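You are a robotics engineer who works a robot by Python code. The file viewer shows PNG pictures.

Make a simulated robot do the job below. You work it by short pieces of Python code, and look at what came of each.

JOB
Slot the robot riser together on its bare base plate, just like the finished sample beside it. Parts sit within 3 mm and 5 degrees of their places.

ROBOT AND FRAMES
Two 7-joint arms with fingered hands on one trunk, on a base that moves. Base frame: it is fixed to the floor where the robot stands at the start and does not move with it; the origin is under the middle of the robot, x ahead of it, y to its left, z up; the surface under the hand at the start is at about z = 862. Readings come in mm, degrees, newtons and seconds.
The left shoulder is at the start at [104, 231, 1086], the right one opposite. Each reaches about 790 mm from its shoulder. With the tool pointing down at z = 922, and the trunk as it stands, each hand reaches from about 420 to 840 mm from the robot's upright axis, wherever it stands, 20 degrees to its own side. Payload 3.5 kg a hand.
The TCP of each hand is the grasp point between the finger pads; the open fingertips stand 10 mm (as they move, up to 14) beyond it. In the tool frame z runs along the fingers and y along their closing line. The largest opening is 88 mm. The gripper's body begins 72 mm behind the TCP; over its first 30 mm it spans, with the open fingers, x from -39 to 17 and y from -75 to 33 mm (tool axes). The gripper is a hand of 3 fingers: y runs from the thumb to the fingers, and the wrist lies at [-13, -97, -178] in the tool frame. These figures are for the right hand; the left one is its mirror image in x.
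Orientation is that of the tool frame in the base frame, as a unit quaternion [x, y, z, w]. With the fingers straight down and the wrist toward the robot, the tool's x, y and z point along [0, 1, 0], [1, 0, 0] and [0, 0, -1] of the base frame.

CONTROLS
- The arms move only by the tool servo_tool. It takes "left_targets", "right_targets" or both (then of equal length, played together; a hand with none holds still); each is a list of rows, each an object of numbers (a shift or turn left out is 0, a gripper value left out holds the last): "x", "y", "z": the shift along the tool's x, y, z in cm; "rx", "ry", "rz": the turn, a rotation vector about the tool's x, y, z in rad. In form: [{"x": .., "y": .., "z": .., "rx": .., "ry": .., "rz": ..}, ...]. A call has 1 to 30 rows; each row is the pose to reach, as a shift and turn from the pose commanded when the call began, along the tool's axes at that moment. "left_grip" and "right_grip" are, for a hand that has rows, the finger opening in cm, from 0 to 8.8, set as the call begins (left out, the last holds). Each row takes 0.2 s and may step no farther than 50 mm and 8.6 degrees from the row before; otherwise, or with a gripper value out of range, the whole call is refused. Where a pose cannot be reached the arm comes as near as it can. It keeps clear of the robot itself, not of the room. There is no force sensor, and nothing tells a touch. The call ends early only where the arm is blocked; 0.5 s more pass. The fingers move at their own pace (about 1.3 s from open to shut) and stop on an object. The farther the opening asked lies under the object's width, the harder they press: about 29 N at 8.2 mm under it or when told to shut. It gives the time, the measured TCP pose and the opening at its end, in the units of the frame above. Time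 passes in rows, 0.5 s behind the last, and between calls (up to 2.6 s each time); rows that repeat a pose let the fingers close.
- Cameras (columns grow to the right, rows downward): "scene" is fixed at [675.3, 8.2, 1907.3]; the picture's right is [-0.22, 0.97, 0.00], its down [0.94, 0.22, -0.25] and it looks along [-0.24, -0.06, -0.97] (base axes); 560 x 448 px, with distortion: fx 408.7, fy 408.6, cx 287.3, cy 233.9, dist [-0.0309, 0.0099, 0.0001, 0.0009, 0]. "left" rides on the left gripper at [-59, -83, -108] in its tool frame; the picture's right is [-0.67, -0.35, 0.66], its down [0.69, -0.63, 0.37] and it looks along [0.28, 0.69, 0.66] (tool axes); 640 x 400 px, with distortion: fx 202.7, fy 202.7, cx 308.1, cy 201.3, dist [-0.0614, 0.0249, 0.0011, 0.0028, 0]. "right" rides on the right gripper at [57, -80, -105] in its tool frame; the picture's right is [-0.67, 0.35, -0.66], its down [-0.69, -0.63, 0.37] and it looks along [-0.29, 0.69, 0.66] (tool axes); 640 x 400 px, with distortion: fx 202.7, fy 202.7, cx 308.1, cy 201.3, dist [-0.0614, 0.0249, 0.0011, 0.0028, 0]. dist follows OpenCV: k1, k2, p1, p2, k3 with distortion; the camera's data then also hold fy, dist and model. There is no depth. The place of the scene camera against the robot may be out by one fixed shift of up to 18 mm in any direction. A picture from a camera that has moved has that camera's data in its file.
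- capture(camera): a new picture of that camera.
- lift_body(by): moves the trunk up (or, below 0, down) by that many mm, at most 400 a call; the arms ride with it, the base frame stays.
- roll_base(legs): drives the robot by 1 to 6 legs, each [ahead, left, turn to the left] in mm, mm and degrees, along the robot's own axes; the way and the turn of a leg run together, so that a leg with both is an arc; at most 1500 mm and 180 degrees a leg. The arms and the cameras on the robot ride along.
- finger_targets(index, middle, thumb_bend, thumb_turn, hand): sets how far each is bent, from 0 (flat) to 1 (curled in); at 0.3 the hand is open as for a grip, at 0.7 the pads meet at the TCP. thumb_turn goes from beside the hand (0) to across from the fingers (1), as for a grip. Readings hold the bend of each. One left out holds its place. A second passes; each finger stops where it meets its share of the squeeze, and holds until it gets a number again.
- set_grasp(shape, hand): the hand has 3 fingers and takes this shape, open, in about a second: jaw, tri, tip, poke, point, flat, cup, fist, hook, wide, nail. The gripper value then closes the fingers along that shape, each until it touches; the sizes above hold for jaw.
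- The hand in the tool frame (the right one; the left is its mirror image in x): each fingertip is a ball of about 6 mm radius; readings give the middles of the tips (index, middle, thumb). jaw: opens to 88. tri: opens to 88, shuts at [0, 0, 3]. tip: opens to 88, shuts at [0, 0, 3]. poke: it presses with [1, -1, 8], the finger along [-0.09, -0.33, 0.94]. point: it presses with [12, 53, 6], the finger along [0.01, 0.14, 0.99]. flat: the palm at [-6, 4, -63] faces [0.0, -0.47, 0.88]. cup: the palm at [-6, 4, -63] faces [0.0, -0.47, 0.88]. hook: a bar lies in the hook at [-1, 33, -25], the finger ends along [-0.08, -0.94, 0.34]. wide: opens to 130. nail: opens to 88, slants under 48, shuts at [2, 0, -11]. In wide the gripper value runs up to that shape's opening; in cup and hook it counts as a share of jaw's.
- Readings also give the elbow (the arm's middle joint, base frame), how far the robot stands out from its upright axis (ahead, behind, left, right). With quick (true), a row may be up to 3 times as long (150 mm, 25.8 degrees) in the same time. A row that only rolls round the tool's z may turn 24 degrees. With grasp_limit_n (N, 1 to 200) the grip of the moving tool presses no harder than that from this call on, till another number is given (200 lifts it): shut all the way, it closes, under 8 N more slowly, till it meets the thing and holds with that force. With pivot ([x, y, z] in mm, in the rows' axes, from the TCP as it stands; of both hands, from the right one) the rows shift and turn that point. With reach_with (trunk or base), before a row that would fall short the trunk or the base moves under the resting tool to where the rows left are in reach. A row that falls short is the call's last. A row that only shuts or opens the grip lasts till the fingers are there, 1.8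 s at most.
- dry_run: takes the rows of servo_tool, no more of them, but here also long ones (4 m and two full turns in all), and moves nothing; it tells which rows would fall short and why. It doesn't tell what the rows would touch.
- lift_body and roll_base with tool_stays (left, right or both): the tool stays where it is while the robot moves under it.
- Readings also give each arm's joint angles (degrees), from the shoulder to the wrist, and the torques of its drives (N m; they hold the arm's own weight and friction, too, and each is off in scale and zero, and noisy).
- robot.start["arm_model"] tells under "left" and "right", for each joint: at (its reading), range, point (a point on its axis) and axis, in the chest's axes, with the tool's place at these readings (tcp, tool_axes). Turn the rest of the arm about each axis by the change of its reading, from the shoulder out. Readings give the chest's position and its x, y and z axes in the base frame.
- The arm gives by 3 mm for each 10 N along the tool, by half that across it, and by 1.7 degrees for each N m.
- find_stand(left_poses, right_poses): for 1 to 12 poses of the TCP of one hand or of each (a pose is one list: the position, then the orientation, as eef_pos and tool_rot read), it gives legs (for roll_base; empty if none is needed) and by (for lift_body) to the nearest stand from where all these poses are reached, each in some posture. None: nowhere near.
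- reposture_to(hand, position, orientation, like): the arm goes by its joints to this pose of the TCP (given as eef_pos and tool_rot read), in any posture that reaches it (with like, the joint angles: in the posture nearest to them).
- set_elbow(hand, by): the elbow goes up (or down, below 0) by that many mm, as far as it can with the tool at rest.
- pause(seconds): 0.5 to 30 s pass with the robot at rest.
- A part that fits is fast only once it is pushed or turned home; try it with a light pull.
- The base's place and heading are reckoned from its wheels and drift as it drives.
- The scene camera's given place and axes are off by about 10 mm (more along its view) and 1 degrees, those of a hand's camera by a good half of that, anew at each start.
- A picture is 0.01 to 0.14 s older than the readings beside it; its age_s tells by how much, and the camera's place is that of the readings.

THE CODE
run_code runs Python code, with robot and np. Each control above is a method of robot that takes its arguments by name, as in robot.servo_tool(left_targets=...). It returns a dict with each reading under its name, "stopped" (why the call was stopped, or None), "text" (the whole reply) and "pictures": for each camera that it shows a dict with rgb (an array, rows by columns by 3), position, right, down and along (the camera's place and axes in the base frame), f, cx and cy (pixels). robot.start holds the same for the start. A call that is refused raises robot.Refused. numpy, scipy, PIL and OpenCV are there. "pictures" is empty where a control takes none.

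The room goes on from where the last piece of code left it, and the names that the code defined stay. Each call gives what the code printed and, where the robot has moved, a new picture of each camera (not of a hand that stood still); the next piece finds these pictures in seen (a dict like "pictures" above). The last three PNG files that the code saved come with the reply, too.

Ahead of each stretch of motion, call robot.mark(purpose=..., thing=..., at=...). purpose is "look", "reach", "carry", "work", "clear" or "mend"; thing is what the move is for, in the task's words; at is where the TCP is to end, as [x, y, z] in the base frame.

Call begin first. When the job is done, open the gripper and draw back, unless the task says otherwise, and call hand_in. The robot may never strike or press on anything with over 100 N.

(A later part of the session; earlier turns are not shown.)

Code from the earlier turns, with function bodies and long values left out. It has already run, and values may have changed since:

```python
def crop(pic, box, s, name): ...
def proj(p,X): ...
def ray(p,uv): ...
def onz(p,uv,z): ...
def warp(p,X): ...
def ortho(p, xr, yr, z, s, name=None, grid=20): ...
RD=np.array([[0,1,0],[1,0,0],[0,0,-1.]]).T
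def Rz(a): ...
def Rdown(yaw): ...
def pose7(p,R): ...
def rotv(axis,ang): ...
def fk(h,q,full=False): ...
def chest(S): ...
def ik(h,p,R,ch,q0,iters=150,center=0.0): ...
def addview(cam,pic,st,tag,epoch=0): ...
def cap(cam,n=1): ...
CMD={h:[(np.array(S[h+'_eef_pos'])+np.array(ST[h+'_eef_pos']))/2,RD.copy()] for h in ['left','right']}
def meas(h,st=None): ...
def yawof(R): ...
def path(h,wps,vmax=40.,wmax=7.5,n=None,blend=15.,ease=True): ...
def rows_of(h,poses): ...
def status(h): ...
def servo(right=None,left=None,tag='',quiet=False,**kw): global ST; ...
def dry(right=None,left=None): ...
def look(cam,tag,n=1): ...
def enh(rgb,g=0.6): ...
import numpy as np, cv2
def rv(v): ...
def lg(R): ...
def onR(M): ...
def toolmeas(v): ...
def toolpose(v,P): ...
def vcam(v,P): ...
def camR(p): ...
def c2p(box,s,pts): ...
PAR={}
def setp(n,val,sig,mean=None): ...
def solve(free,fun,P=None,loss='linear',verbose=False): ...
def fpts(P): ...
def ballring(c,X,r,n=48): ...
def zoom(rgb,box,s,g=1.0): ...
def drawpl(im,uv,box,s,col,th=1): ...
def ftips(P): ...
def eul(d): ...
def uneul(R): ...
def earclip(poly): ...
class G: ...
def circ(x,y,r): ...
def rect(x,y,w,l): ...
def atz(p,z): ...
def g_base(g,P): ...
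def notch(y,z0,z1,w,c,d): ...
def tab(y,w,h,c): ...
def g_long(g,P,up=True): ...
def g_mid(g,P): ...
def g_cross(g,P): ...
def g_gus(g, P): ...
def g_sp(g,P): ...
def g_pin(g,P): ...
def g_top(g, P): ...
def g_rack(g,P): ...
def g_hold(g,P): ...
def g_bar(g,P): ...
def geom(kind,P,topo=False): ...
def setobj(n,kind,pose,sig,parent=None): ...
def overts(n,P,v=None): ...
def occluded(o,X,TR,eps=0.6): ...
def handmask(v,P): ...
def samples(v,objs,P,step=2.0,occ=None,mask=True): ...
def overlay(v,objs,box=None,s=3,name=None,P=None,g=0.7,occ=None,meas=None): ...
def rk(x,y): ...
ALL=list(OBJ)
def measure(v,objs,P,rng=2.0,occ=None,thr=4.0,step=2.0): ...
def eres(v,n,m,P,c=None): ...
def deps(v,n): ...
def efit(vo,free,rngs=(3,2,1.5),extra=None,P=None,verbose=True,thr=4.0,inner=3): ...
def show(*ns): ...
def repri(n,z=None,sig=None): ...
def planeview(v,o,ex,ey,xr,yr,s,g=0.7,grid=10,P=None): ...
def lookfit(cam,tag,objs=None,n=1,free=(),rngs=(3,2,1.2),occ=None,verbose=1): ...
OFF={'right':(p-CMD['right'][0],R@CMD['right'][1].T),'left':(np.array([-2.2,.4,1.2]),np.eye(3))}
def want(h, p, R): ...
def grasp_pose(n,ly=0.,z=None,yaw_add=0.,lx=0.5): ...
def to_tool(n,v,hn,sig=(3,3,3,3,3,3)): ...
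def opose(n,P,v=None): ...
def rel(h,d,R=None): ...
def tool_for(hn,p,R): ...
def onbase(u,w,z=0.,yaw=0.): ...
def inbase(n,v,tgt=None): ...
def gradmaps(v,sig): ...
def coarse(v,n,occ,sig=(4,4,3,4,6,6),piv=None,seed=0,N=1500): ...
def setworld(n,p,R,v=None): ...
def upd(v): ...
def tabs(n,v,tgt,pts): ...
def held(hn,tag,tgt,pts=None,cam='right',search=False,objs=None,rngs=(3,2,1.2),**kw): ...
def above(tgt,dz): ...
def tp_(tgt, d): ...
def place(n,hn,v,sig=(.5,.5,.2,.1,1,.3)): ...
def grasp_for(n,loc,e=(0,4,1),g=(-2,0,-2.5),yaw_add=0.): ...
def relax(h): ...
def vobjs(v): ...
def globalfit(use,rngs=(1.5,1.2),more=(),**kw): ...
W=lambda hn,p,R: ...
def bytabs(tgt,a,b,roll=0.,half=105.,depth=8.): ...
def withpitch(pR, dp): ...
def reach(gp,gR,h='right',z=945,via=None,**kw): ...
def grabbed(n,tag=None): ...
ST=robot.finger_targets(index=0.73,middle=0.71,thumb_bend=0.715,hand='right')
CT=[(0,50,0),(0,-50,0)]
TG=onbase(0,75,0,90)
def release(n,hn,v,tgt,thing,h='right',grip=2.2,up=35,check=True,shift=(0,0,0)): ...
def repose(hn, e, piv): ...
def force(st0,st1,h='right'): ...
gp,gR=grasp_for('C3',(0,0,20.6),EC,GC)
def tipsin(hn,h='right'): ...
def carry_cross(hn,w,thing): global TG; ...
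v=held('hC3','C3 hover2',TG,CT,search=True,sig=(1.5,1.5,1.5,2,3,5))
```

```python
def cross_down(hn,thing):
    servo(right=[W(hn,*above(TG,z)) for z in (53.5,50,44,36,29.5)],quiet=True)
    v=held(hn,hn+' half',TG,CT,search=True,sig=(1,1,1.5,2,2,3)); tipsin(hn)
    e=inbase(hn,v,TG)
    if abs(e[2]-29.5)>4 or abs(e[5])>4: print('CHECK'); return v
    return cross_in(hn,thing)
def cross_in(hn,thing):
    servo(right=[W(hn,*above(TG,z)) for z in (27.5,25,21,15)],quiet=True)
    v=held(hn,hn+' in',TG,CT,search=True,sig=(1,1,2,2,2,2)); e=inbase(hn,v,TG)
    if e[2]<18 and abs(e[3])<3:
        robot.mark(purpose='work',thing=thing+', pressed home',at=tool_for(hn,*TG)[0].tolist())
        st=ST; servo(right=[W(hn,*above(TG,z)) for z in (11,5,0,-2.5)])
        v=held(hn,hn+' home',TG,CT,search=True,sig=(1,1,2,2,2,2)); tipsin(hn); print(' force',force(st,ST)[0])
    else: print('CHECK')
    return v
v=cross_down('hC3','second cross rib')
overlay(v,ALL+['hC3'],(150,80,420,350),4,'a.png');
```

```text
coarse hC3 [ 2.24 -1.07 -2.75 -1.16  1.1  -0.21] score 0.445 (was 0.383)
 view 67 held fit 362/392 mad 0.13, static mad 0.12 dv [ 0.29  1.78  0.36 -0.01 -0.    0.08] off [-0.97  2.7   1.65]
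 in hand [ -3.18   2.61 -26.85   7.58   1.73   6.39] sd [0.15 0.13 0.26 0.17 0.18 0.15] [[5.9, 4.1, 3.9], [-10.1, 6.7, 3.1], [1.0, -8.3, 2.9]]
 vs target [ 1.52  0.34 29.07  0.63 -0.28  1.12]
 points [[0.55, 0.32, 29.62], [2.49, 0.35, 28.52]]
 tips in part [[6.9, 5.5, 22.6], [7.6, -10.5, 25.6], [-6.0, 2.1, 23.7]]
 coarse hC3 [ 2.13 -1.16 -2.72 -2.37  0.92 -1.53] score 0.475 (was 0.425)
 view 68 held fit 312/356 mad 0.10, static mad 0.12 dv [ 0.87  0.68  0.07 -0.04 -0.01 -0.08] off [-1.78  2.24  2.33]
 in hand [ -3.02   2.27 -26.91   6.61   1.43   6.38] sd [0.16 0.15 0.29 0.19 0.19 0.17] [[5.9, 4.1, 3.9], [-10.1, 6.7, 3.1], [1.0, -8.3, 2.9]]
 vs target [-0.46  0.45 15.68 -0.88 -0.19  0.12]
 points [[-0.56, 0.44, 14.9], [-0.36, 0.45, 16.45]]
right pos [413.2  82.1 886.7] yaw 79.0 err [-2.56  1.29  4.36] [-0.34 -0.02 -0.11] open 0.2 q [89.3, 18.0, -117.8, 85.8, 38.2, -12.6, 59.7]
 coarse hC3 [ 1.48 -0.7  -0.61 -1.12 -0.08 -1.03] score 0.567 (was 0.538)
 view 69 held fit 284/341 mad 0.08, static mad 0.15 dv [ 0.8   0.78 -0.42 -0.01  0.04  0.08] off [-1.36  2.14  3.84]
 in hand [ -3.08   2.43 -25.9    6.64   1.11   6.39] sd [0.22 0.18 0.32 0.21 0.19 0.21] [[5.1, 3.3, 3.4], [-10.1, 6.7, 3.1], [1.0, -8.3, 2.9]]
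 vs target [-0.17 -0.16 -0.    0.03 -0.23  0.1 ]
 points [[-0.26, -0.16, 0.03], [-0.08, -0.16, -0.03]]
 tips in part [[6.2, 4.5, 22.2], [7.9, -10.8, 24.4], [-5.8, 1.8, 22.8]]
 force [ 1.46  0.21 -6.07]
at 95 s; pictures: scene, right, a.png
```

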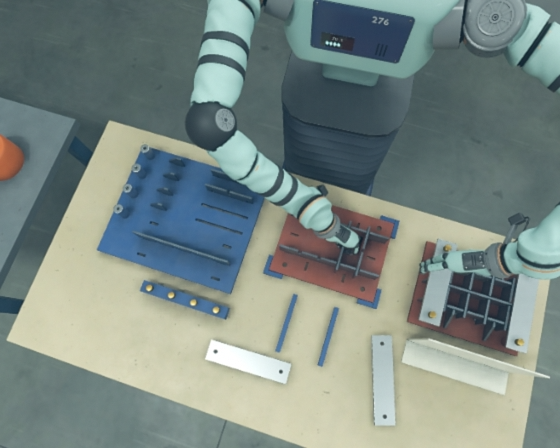

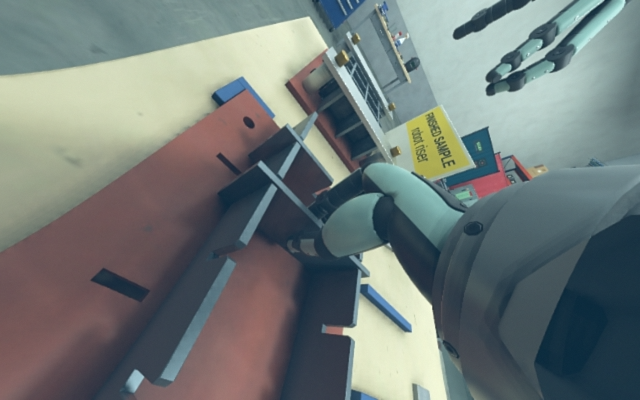

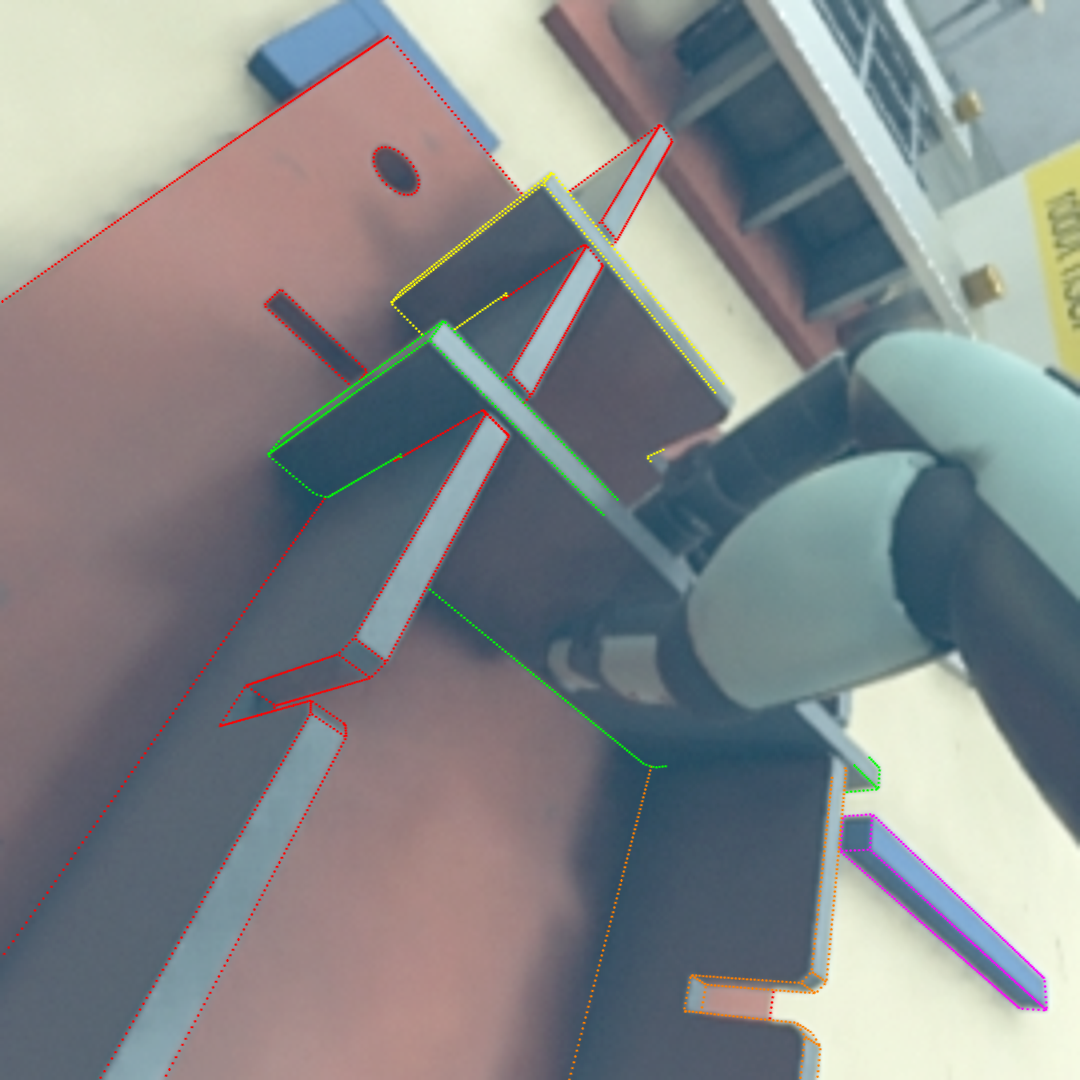

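```python
def release(n,hn,v,tgt,thing,h='right',grip=2.2,up=35,check=True,shift=(0,0,0),sig=(.7,.7,.3,.2,1.5,.5)):
    pn=place(n,hn,v,sig); s=np.array(shift,float)
    robot.mark(purpose='clear',thing=thing,at=(CMD[h][0]+s+[0,0,up]).tolist())
    zs=[1,2,10]+([up] if up<=38 else [32,up])
    servo(**{h:[rel(h,s*min(1,k/2)+[0,0,z]) for k,z in enumerate(zs)],h+'_grip':grip},quiet=True)
    print(ST['clock'],ST[h+'_fingertips'])
    if check:
        v=lookfit(h,'released '+n,free=[pn],verbose=0); m=measure(v,[pn],PAR,1.5,occ=ALL).get(pn)
        print(' placed',pn,inbase(pn,v,tgt),'fit',None if m is None else (len(m['d']),m['n0'],np.median(np.abs(m['d'])).round(2)))
    return v
v=release('C3','hC3',v,TG,'second cross rib',grip=1.8,up=50)
def to_rack(gp,gR,z=942,pre=3,h='right'):
    OFF[h]=(np.array([-0.8,0.8,2.4]),np.eye(3)); c=CMD[h][0]; d=gp-c; d[2]=0; d/=np.linalg.norm(d)
    return path(h,[rel(h,d*25+[0,0,max(0,z-c[2])]),want(h,np.r_[gp[:2]-d[:2]*15,z],gR),want(h,gp+[0,0,35],gR),want(h,gp+[0,0,pre],gR)],vmax=42,blend=12)
EC=(0,2,0); GC=(-2.4,-1.0,-2.4)
gp,gR=grasp_for('C2',(0,0,19.8),EC,GC); print(gp)
ps=to_rack(gp,gR); dry(right=ps)
```

```text
96.1 [[5.2, 15.0, 4.2], [-8.9, 14.7, 3.3], [0.3, -15.9, 2.2]]
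 tool [413.7   81.98 935.68] yaw 79.07 dv [ 0.08  0.92 -0.49 -0.02  0.02  0.1 ] | tool-cmd [-2.06  1.16  3.33] [-0.35 -0.05 -0.01]
 placed C3p [-0.27 -0.06 -0.    0.09 -0.18  0.15] fit (323, 408, np.float64(0.08))
[ 340.03 -243.3   872.43]
every row is in reach
right fingertips at the last pose, as now bent (base frame): [[355.0, -240.0, 872.0], [353.0, -254.0, 873.0], [323.0, -242.0, 873.0]]
at 96 s; pictures: scene, right
```

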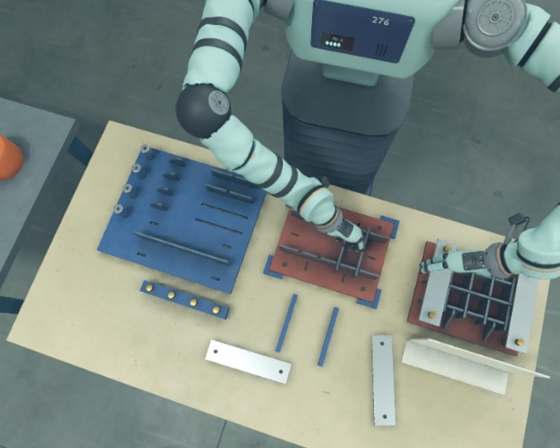

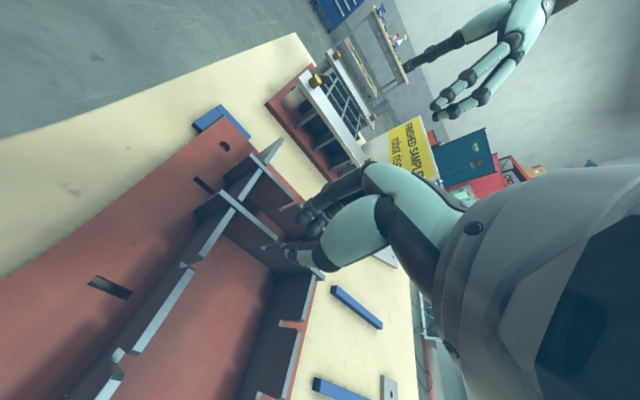

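```python
EC=(0,2,3); GC=(-2.3,0.5,-2.4)
def fetch_cross(n,thing):
    gp,gR=grasp_for(n,(0,0,19.9),EC,GC)
    robot.mark(purpose='reach',thing=thing,at=gp.tolist())
    servo(right=to_rack(gp,gR),right_grip=2.0)
    v=lookfit('right','pregrasp '+n); e=toolpose(v,PAR)[0]-gp; print(' pregrasp error',e)
    if np.abs(e).max()>6: print('CHECK'); return v
    servo(right=[want('right',gp,gR)]*4,right_grip=0.0,grasp_limit_n=11,quiet=True)
    print(ST['clock'],ST['right_fingertips'],ST['right_bend'])
    v=grabbed(n); tipsin('h'+n); return v
v=fetch_cross('C2','third cross rib')
overlay(v,ALL+['hC2'],(150,100,400,350),4,'a.png');
```

```text
right pos [ 340.1 -246.8  876.8] yaw -7.5 err [-0.46 -1.09  3.68] [-0.04  0.14  0.13] open 19.3 q [54.3, 67.3, -102.2, 129.0, 26.6, -82.4, 138.1]
view 71 right pregrasp C2 mad 0.18 
 tool [ 339.53 -246.99  876.92] yaw -7.65 dv [-0.26 -0.18  0.05 -0.01 -0.09 -0.07] | tool-cmd [-1.04 -1.28  3.8 ] [-0.07  0.05  0.02]
 pregrasp error [-0.24 -2.08  4.4 ]
101.3 [[5.3, 3.1, 3.8], [-8.4, 5.1, 3.3], [0.0, -8.1, 2.0]] [0.7, 0.7, 0.68, 1.0]
view 72 right grasped C2 mad 0.16 
 tool [ 340.01 -244.72  872.43] yaw -7.68 dv [-0.18  0.41 -0.41 -0.01 -0.06 -0.01] | tool-cmd [-0.79 -1.09  3.71] [-0.16  0.12  0.01]
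 moved [ 0.28  0.21 -0.02  0.11 -0.83  0.24]
 in hand [ -2.94   0.52 -22.22   0.21   1.13   3.25]
 tips in part [[5.9, 4.5, 18.5], [7.1, -9.3, 19.1], [-5.6, -0.2, 20.1]]
at 101 s; pictures: scene, right, a.png
```

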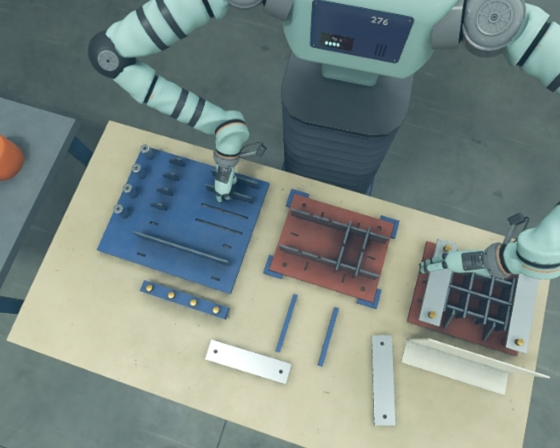

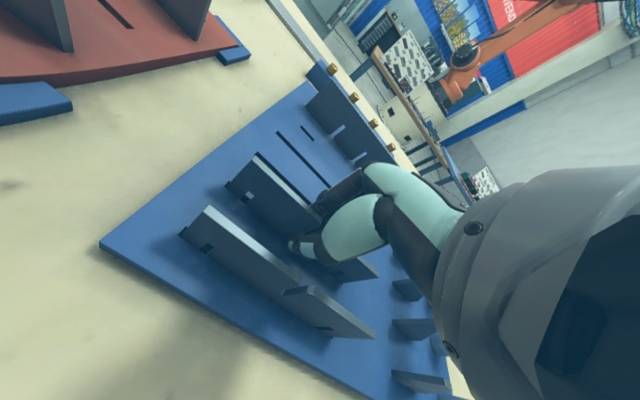

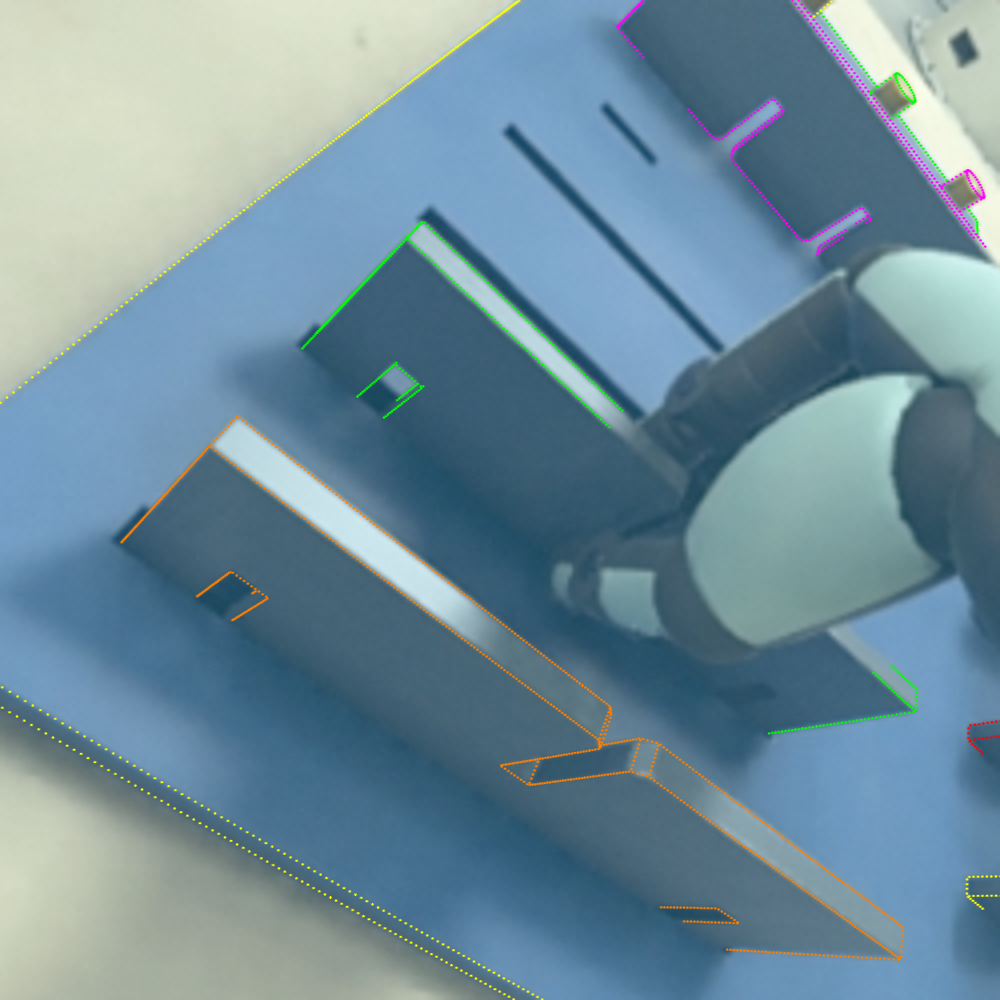

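```python
PAR['hC2'][2]-=1.5
v=carry_cross('hC2',-25,'third cross rib to its notches')
overlay(v,ALL+['hC2'],(150,80,420,350),4,'a.png');
```

```text
right pos [409.9  32.8 941.4] yaw 82.2 err [-2.7   1.31  1.74] [-0.08  0.11  0.08] open 0.5 q [104.5, 24.3, -129.1, 95.2, 51.6, 4.9, 48.3]
18 106.1 [0.7, 0.7, 0.67, 1.0]
 coarse hC2 [ 0.55  0.68 -0.51  2.1   4.16  3.28] score 0.464 (was 0.292)
 view 73 held fit 378/445 mad 0.13, static mad 0.14 dv [ 0.65  1.63  0.02 -0.07  0.04 -0.04] off [-2.34  3.09  2.55]
 in hand [ -5.08   2.15 -22.81   2.94   4.91   6.76] sd [0.15 0.11 0.23 0.17 0.16 0.14] [[6.6, 3.2, 4.6], [-8.4, 5.1, 3.3], [0.5, -9.2, 1.5]]
 vs target [-1.13  2.74 59.23  2.8   3.98  3.55]
 points [[-4.22, 2.58, 61.67], [1.96, 2.9, 56.79]]
 tips in part [[7.2, 4.4, 18.7], [7.1, -10.7, 20.8], [-6.1, -0.1, 20.9]]
at 106 s; pictures: scene, right, a.png
```

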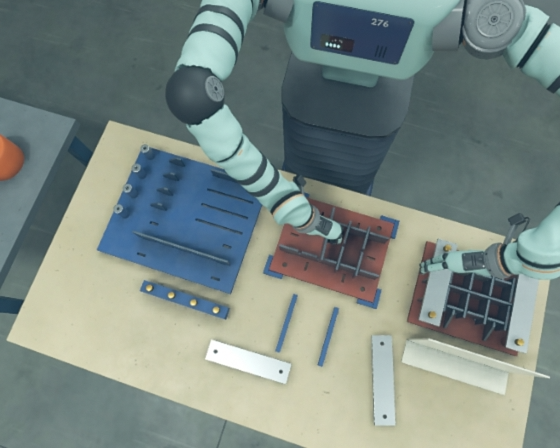

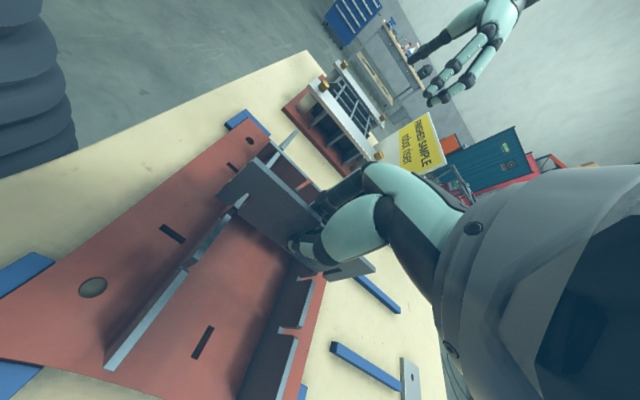

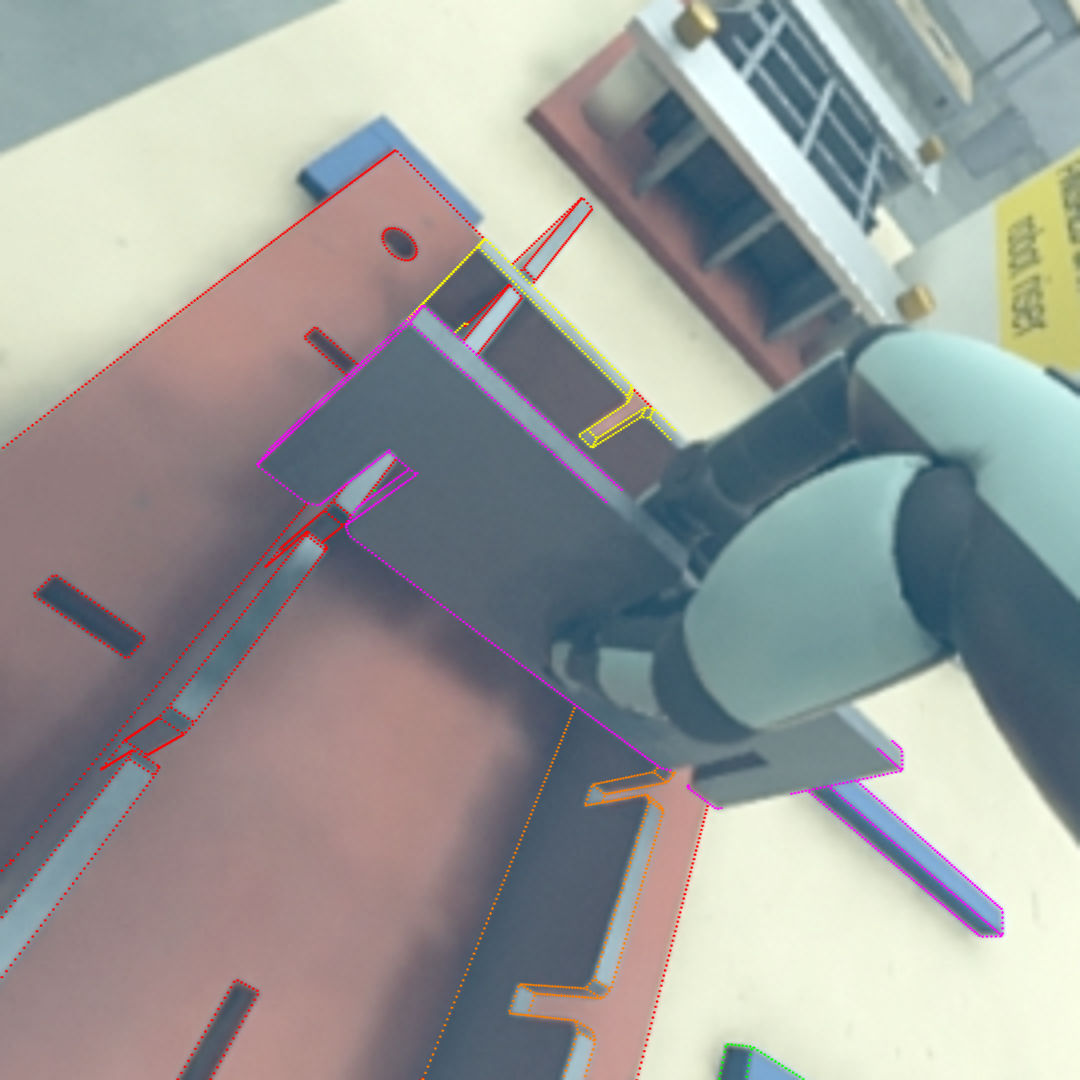

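```python
def cross_down(hn,thing):
    OFF['right']=(OFF['right'][0]*0.5+np.array([-1.5,2.2,2.0])*0.5,OFF['right'][1])
    servo(right=path('right',[W(hn,*above(TG,54))],n=3)+[W(hn,*above(TG,z)) for z in (50.5,44,36,29.5)],quiet=True)
    v=held(hn,hn+' half',TG,CT,search=True,sig=(1,1,1.5,2,2,3)); tipsin(hn)
    e=inbase(hn,v,TG)
    if abs(e[2]-29.5)>4 or abs(e[5])>4: print('CHECK'); return v
    return cross_in(hn,thing)
v=cross_down('hC2','third cross rib')
overlay(v,ALL+['hC2'],(150,80,420,350),4,'a.png');
```

```text
coarse hC2 [-0.52  0.93  0.59  0.81 -0.45  0.09] score 0.397 (was 0.385)
 view 74 held fit 362/402 mad 0.14, static mad 0.15 dv [ 0.32  0.92  1.08 -0.02  0.06  0.04] off [-1.6   2.19  2.3 ]
 in hand [ -5.11   2.68 -22.56   3.53   4.5    6.35] sd [0.17 0.16 0.29 0.21 0.22 0.18] [[6.6, 3.2, 4.6], [-8.4, 5.1, 3.3], [0.5, -9.2, 1.5]]
 vs target [-0.45  0.16 29.75  0.56 -0.31 -0.39]
 points [[-0.11, 0.15, 30.24], [-0.8, 0.16, 29.26]]
 tips in part [[7.3, 4.1, 18.4], [7.3, -10.9, 20.6], [-5.9, -0.4, 20.7]]
 coarse hC2 [ 2.06 -0.64 -2.69 -2.01  0.88 -1.6 ] score 0.440 (was 0.388)
 view 75 held fit 328/366 mad 0.11, static mad 0.14 dv [ 0.9   1.52  0.77 -0.04 -0.04 -0.01] off [-2.15  2.16  2.52]
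 in hand [ -4.78   2.58 -22.93   3.12   3.93   6.54] sd [0.17 0.16 0.29 0.23 0.2  0.2 ] [[6.6, 3.2, 4.6], [-8.4, 5.1, 3.3], [0.5, -9.2, 1.5]]
 vs target [ 0.44  0.44 14.87 -0.3  -0.97  0.25]
 points [[0.22, 0.43, 14.61], [0.65, 0.44, 15.13]]
right pos [412.1  32.7 881.8] yaw 78.6 err [-2.43  1.05  3.42] [-0.09  0.16 -0.17] open 0.6 q [84.7, 28.1, -115.2, 90.8, 45.8, -8.5, 43.8]
 coarse hC2 [-1.18 -0.27  0.04  0.54  2.94  0.7 ] score 0.536 (was 0.514)
 view 76 held fit 280/351 mad 0.08, static mad 0.14 dv [ 0.76  1.27  1.58  0.05 -0.04  0.  ] off [-2.16  2.27  4.51]
 in hand [ -5.02   2.55 -22.     3.59   3.66   7.09] sd [0.24 0.18 0.35 0.28 0.2  0.26] [[6.5, 2.5, 3.1], [-8.4, 5.1, 3.3], [0.5, -9.2, 1.5]]
 vs target [-0.25  0.04  0.4   0.33 -0.11  0.36]
 points [[-0.56, 0.04, 0.69], [0.07, 0.04, 0.12]]
 tips in part [[6.7, 4.2, 19.1], [7.4, -10.9, 19.9], [-5.7, -0.2, 20.2]]
 force [ 0.07  1.9  -6.25]
at 110 s; pictures: scene, right, a.png
```

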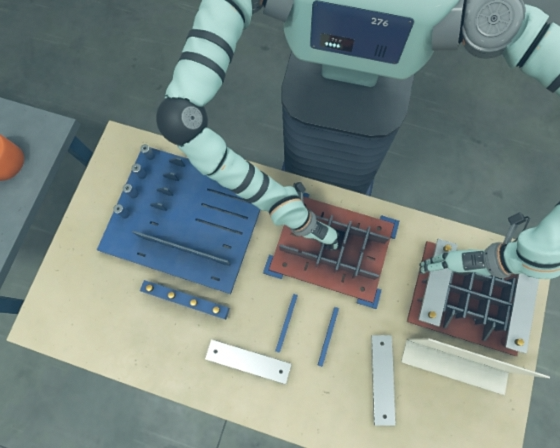

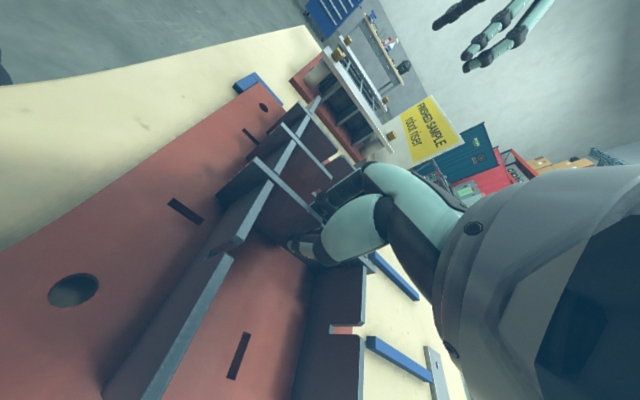

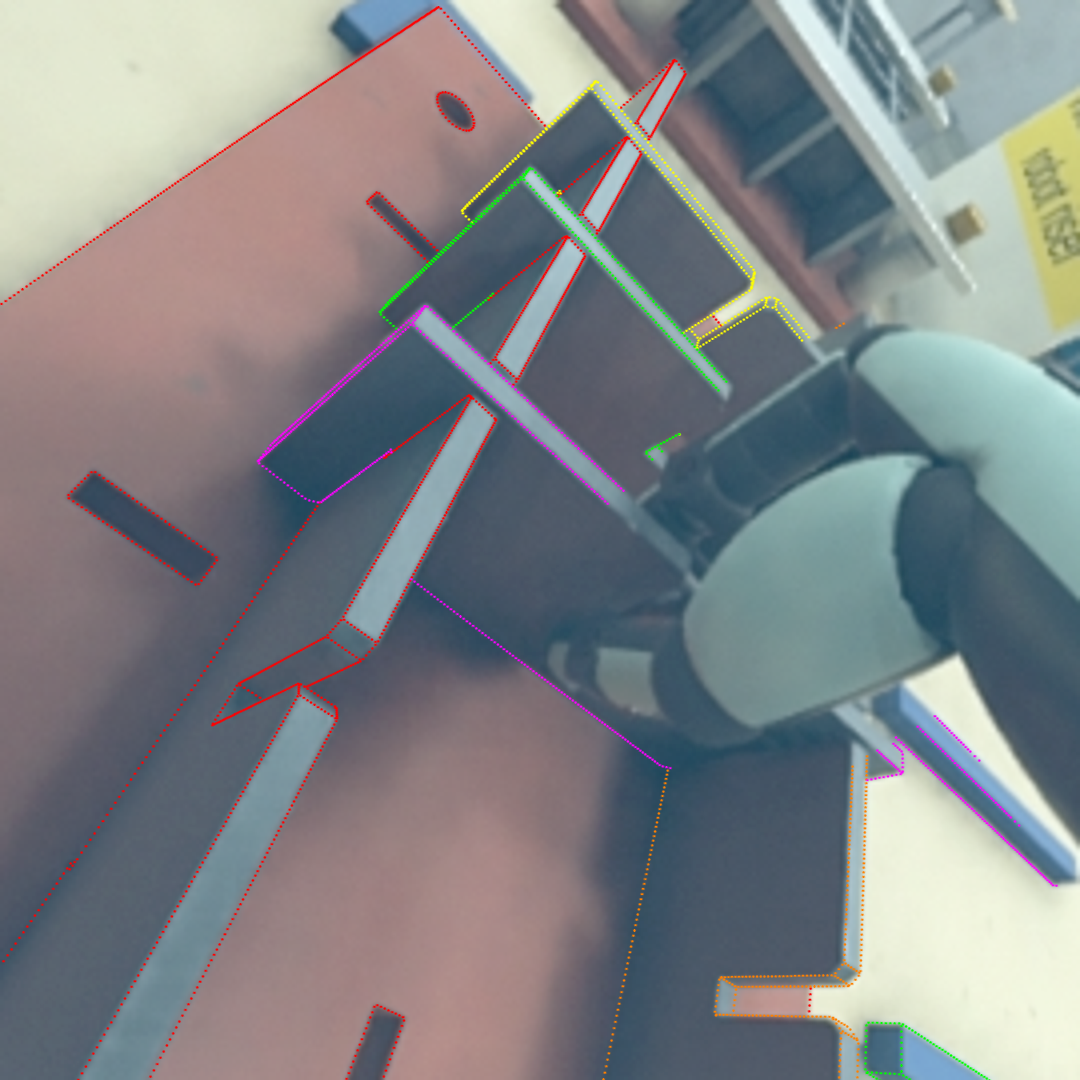

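```python
v=release('C2','hC2',v,TG,'third cross rib',grip=1.8,up=52)
EC=(0,3,4.5); GC=(-2.3,0.6,-2.4)
gp,gR=grasp_for('C1',(0,0,19.9),EC,GC); print(gp)
ps=to_rack(gp,gR); dry(right=ps)
print(ik('right',gp,gR,chest(ST),[54.3, 67.3, -102.2, 129.0, 26.6, -82.4, 138.1]))
```

```text
111.4 [[6.1, 15.3, 3.0], [-9.3, 15.5, 3.0], [-0.2, -15.9, 2.0]]
 tool [412.36  33.75 933.02] yaw 78.58 dv [ 0.29  0.65 -0.15 -0.01  0.1  -0.02] | tool-cmd [-2.17  2.11  2.64] [-0.14  0.09 -0.2 ]
 placed C2p [-0.24  0.14  0.33  0.35 -0.24  0.26] fit (340, 412, np.float64(0.1))
[ 294.77 -241.23  872.43]
every row is in reach
right fingertips at the last pose, as now bent (base frame): [[310.0, -238.0, 873.0], [307.0, -253.0, 873.0], [278.0, -239.0, 872.0]]
(array([  48.19,   66.92, -103.05,  134.35,   22.91,  -92.14,  145.05]), np.float64(0.0006661852179672537), np.float64(9.654807273898626))
at 111 s; pictures: scene, right
```

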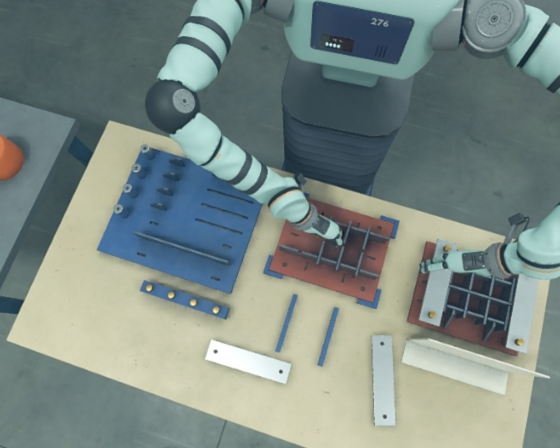

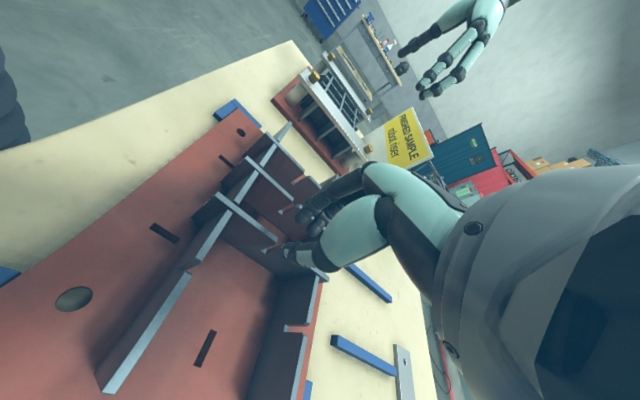

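```python
v=fetch_cross('C1','fourth cross rib')
overlay(v,ALL+['hC1'],(100,50,400,400),3,'a.png');
```

```text
right pos [ 293.9 -241.1  875.5] yaw -9.3 err [-1.67  0.93  2.47] [-0.07  0.01 -0.11] open 20.0 q [-2.7, 53.8, -43.6, 134.4, 20.0, -88.5, 99.3]
view 78 right pregrasp C1 mad 0.17 
 tool [ 293.21 -241.72  875.4 ] yaw -9.35 dv [-0.53 -0.29 -0.29 -0.01 -0.09 -0.07] | tool-cmd [-2.36  0.32  2.38] [-0.06 -0.03 -0.13]
 pregrasp error [-1.56 -0.48  2.98]
116.6 [[5.1, 3.9, 3.3], [-9.2, 5.7, 3.2], [-0.4, -9.2, 3.1]] [0.7, 0.7, 0.68, 1.0]
view 79 right grasped C1 mad 0.13 
 tool [ 295.63 -241.02  873.27] yaw -9.28 dv [-0.23 -0.54  0.31  0.06  0.04 -0.01] | tool-cmd [-1.5   0.53  3.23] [-0.07  0.06 -0.18]
 moved [ 0.26 -0.23  0.29  0.05 -0.1   0.09]
 in hand [ -3.85  -0.02 -22.81   0.07   2.89   4.64]
 tips in part [[7.1, 4.5, 19.9], [7.8, -9.9, 20.0], [-6.4, 0.1, 19.4]]
at 117 s; pictures: scene, right, a.png
```

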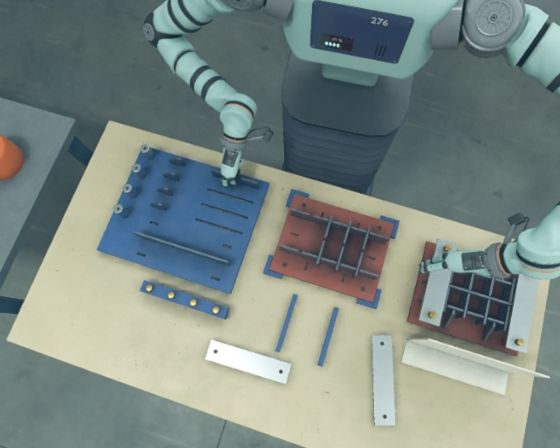

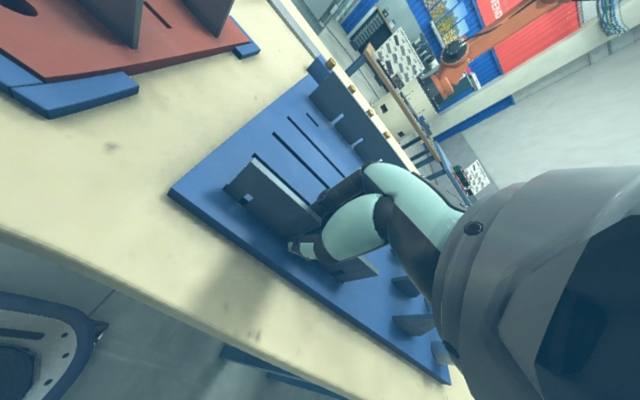

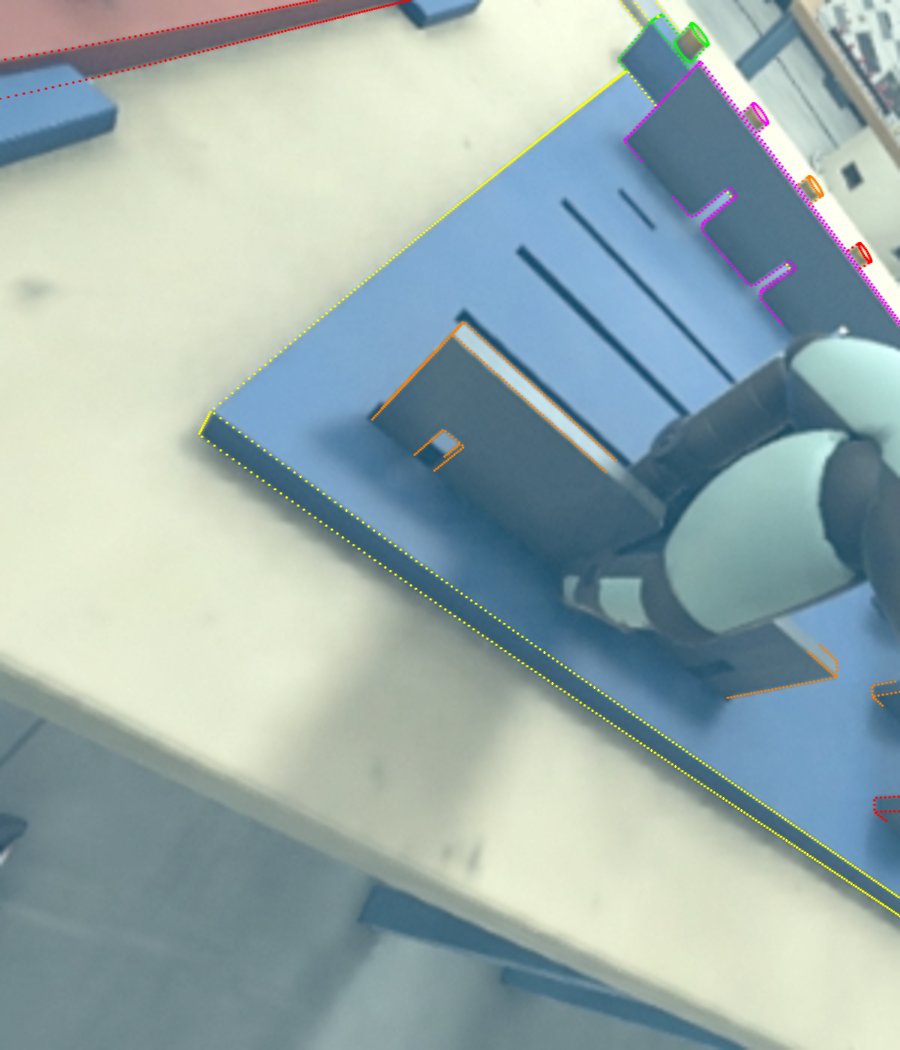

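```python
PAR['hC1'][1]+=1; PAR['hC1'][3]+=2; PAR['hC1'][5]+=1.5
v=carry_cross('hC1',-75,'fourth cross rib to its notches')
overlay(v,ALL+['hC1'],(150,80,420,350),4,'a.png');
e=inbase('hC1',v,TG)
if np.abs(e[:2]).max()<4 and abs(e[2]-58)<3 and np.abs(e[3:]).max()<5:
    v=cross_down('hC1','fourth cross rib'); overlay(v,ALL+['hC1'],(150,80,420,350),4,'b.png');
```

```text
right pos [ 295.6 -230.6  940.4] yaw -9.0 err [-112.93 -212.38    1.51] [  1.51   1.18 -88.14] open 0.2 q [-10.3, 36.2, -24.7, 143.9, 30.7, -104.5, 80.8]
17 118.5 [0.7, 0.7, 0.69, 1.0]
 coarse hC1 [ 1.34 -0.39 -1.06 -1.23  0.29 -5.33] score 0.607 (was 0.341)
 view 80 held fit 389/410 mad 0.08, static mad 0.15 dv [-0.38 -0.12  0.28  0.06  0.02 -0.02] off [-112.75 -212.16    0.92]
 in hand [ -3.12   0.57 -23.13   0.95   2.95   1.42] sd [0.1  0.06 0.16 0.11 0.1  0.09] [[5.4, 3.3, 3.9], [-9.1, 4.8, 3.3], [0.0, -8.3, 2.9]]
 vs target [-219.11   94.9    56.46    1.01   -0.04  -92.88]
 points [[-169.18, 42.38, 57.34], [-269.04, 147.41, 55.57]]
 tips in part [[5.5, 5.0, 19.5], [6.6, -9.5, 20.4], [-6.2, -0.1, 19.9]]
at 119 s; pictures: scene, right, a.png
```

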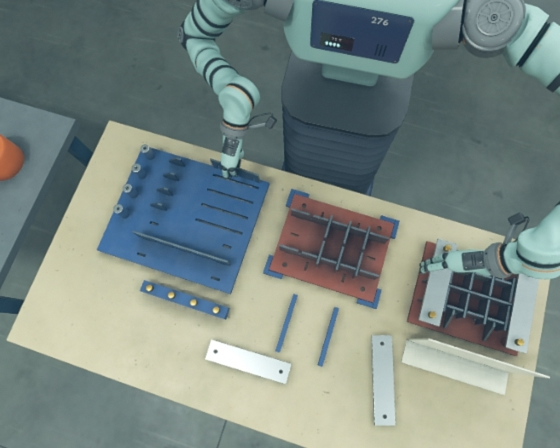

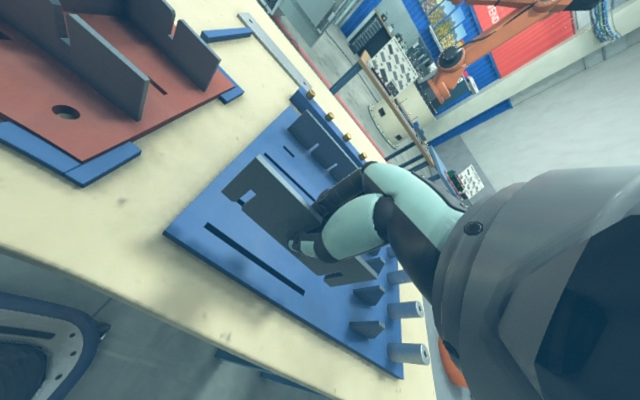

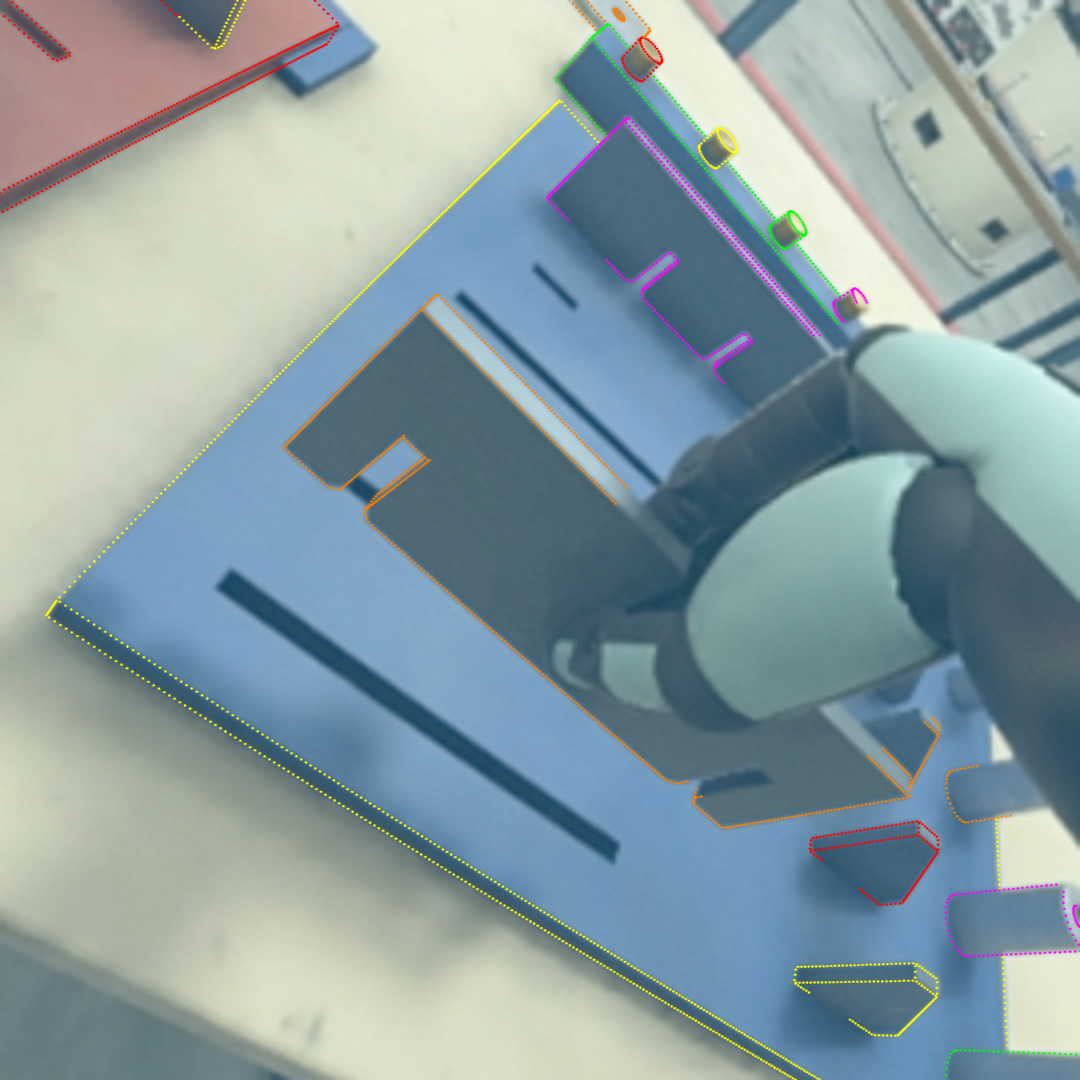

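```python
print('\n'.join(l for l in ST['text'].split('\n') if not l.startswith('left')))
p,R=toolpose(v,PAR); CMD['right']=[p-np.array([-1.2,0.5,1.8]),R]; OFF['right']=(np.array([-1.5,2.0,2.2]),np.eye(3))
end=W('hC1',*above(TG,58)); c=CMD['right']
ps=path('right',[(c[0]+[45,10,12],c[1]),(end[0]+[0,-15,16],end[1]),end],vmax=36,blend=12); dry(right=ps)
_servo0=servo
def servo(right=None,left=None,**kw):
    r=_servo0(right=right,left=left,**kw)
    for h,ps in (('right',right),('left',left)):
        if ps is not None and np.linalg.norm(meas(h)[0]-CMD[h][0])>12:
            raise RuntimeError('hand is far from its aim: '+r['text'][:600])
    return r
```

```text
clock: 118.5
right_eef_pos: [295.6, -230.6, 940.4]
right_tool_rot: [0.76, 0.649, 0.017, 0.02]
right_opening: 0.2
right_shape: jaw
right_bend: [0.7, 0.7, 0.69, 1.0]
right_fingertips: [[5.4, 3.3, 3.9], [-9.1, 4.8, 3.3], [0.0, -8.3, 2.9]]
right_joint angles: [-10.3, 36.2, -24.7, 143.9, 30.7, -104.5, 80.8]
right_joint torques: [2.47, 2.76, 2.82, 5.43, -0.33, 0.15, 0.1]
right_elbow: [-17.6, -410.9, 1024.3]
right hand out of reach, approached as far as the arm can: row 4 (row 4: joint 4 at its end (1 is at the shoulder); short by 18.0 mm and 0.0 degrees)
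right joints allow a turn about the tool's z of: [60.0, -320.0]
trunk travel left (down, up): [-350.0, 105.0]
robot x, y, heading: [3.6, 1.6, -0.1]
stands out: [488.0, 230.0, 574.0, 480.0]
chest position: [-19.7, 1.2, 1273.7]
chest axes: [[0.9995, -0.0001, -0.0315], [0.0, 1.0, -0.0006], [0.0315, 0.0006, 0.9995]]
every row is in reach
right fingertips at the last pose, as now bent (base frame): [[403.0, -13.0, 936.0], [417.0, -14.0, 937.0], [406.0, -26.0, 936.0]]
at 119 s; pictures: scene
```

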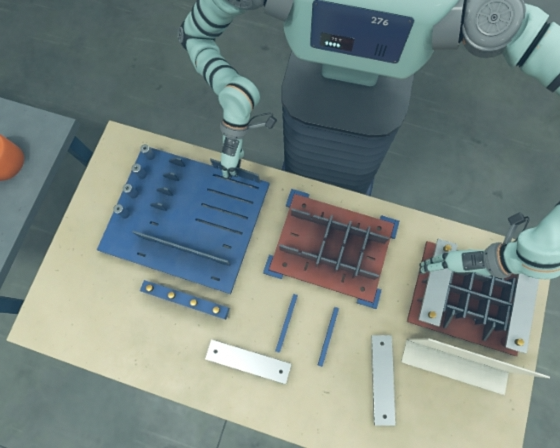

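```python
servo(right=ps)
v=held('hC1','C1 hover',TG,CT,search=True,sig=(2,1.5,1.5,2,4,5)); tipsin('hC1')
overlay(v,ALL+['hC1'],(150,80,420,350),4,'a.png');
e=inbase('hC1',v,TG)
if np.abs(e[:2]).max()<4 and abs(e[2]-58)<3.5 and np.abs(e[3:]).max()<5:
    v=cross_down('hC1','fourth cross rib'); overlay(v,ALL+['hC1'],(150,80,420,350),4,'b.png');
```

```text
right pos [406.3 -17.3 940.6] yaw 83.6 err [-1.88  1.55  1.45] [-0.06 -0.11 -0.35] open 0.4 q [39.3, 31.1, -46.2, 100.4, 88.0, -76.0, -7.6]
 coarse hC1 [ 0.34  0.7  -0.41 -0.48 -1.34  0.7 ] score 0.500 (was 0.389)
 view 81 held fit 449/464 mad 0.09, static mad 0.12 dv [ 0.39  0.7  -0.34 -0.09  0.07  0.01] off [-1.82  1.98  0.55]
 in hand [ -2.95   0.99 -23.08   0.84   1.96   2.54] sd [0.11 0.05 0.16 0.09 0.11 0.09] [[5.9, 4.1, 2.7], [-9.1, 4.8, 3.3], [-0.3, -8.1, 1.8]]
 vs target [ 0.05  0.76 56.4  -0.16 -0.76  0.79]
 points [[-0.64, 0.75, 56.26], [0.74, 0.76, 56.54]]
 tips in part [[6.6, 4.9, 20.5], [6.6, -10.1, 20.2], [-5.9, -0.7, 21.1]]
 coarse hC1 [ 0.49  0.11 -0.57 -0.74  0.17 -1.1 ] score 0.460 (was 0.449)
 view 82 held fit 336/359 mad 0.10, static mad 0.12 dv [ 1.07  2.33 -0.03 -0.01 -0.02 -0.  ] off [-1.36  2.36  0.75]
 in hand [ -2.97   1.07 -23.02   0.55   1.99   1.86] sd [0.13 0.09 0.21 0.15 0.15 0.14] [[5.9, 4.1, 2.7], [-9.1, 4.8, 3.3], [0.9, -8.2, 2.4]]
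 vs target [ 0.39 -0.19 29.02 -0.26 -0.29 -0.4 ]
 points [[0.74, -0.2, 28.79], [0.04, -0.19, 29.25]]
 tips in part [[6.5, 4.8, 20.5], [6.7, -10.2, 20.1], [-5.9, 0.2, 20.4]]
 coarse hC1 [ 0.95 -0.06 -1.43 -0.6   0.12 -0.83] score 0.513 (was 0.504)
 view 83 held fit 306/321 mad 0.08, static mad 0.13 dv [-0.21  1.62 -0.14 -0.04  0.03  0.  ] off [-1.45  2.72  1.71]
 in hand [ -2.83   1.16 -23.25   0.66   1.63   1.79] sd [0.11 0.09 0.19 0.15 0.13 0.14] [[5.9, 4.1, 2.7], [-9.1, 4.8, 3.3], [0.9, -8.2, 2.4]]
 vs target [ 0.56  0.31 15.74  0.4  -0.49  0.05]
 points [[0.52, 0.31, 16.09], [0.6, 0.32, 15.38]]
right pos [408.5 -18.2 882. ] yaw 83.6 err [-0.37  1.21  2.79] [0.12 0.06 0.08] open 0.6 q [35.6, 26.9, -47.2, 92.2, 83.6, -72.2, -15.7]
 coarse hC1 [ 0.37 -0.18  0.18 -0.05  0.26 -0.19] score 0.512 (was 0.483)
 view 84 held fit 261/309 mad 0.06, static mad 0.13 dv [ 0.34  1.45  0.8   0.02  0.04 -0.05] off [-1.22  2.72  3.57]
 in hand [ -3.03   1.21 -22.49   0.92   1.79   1.86] sd [0.15 0.08 0.19 0.15 0.14 0.16] [[5.9, 4.1, 2.7], [-9.1, 4.8, 3.3], [0.9, -8.2, 2.4]]
 vs target [-0.29 -0.24  0.11  0.1   0.38  0.07]
 points [[-0.35, -0.24, 0.2], [-0.22, -0.24, 0.03]]
 tips in part [[6.7, 4.8, 19.9], [6.9, -10.2, 19.6], [-5.8, 0.2, 19.9]]
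 force [ 0.59  2.18 -7.82]
at 127 s; pictures: scene, right, a.png, b.png
```

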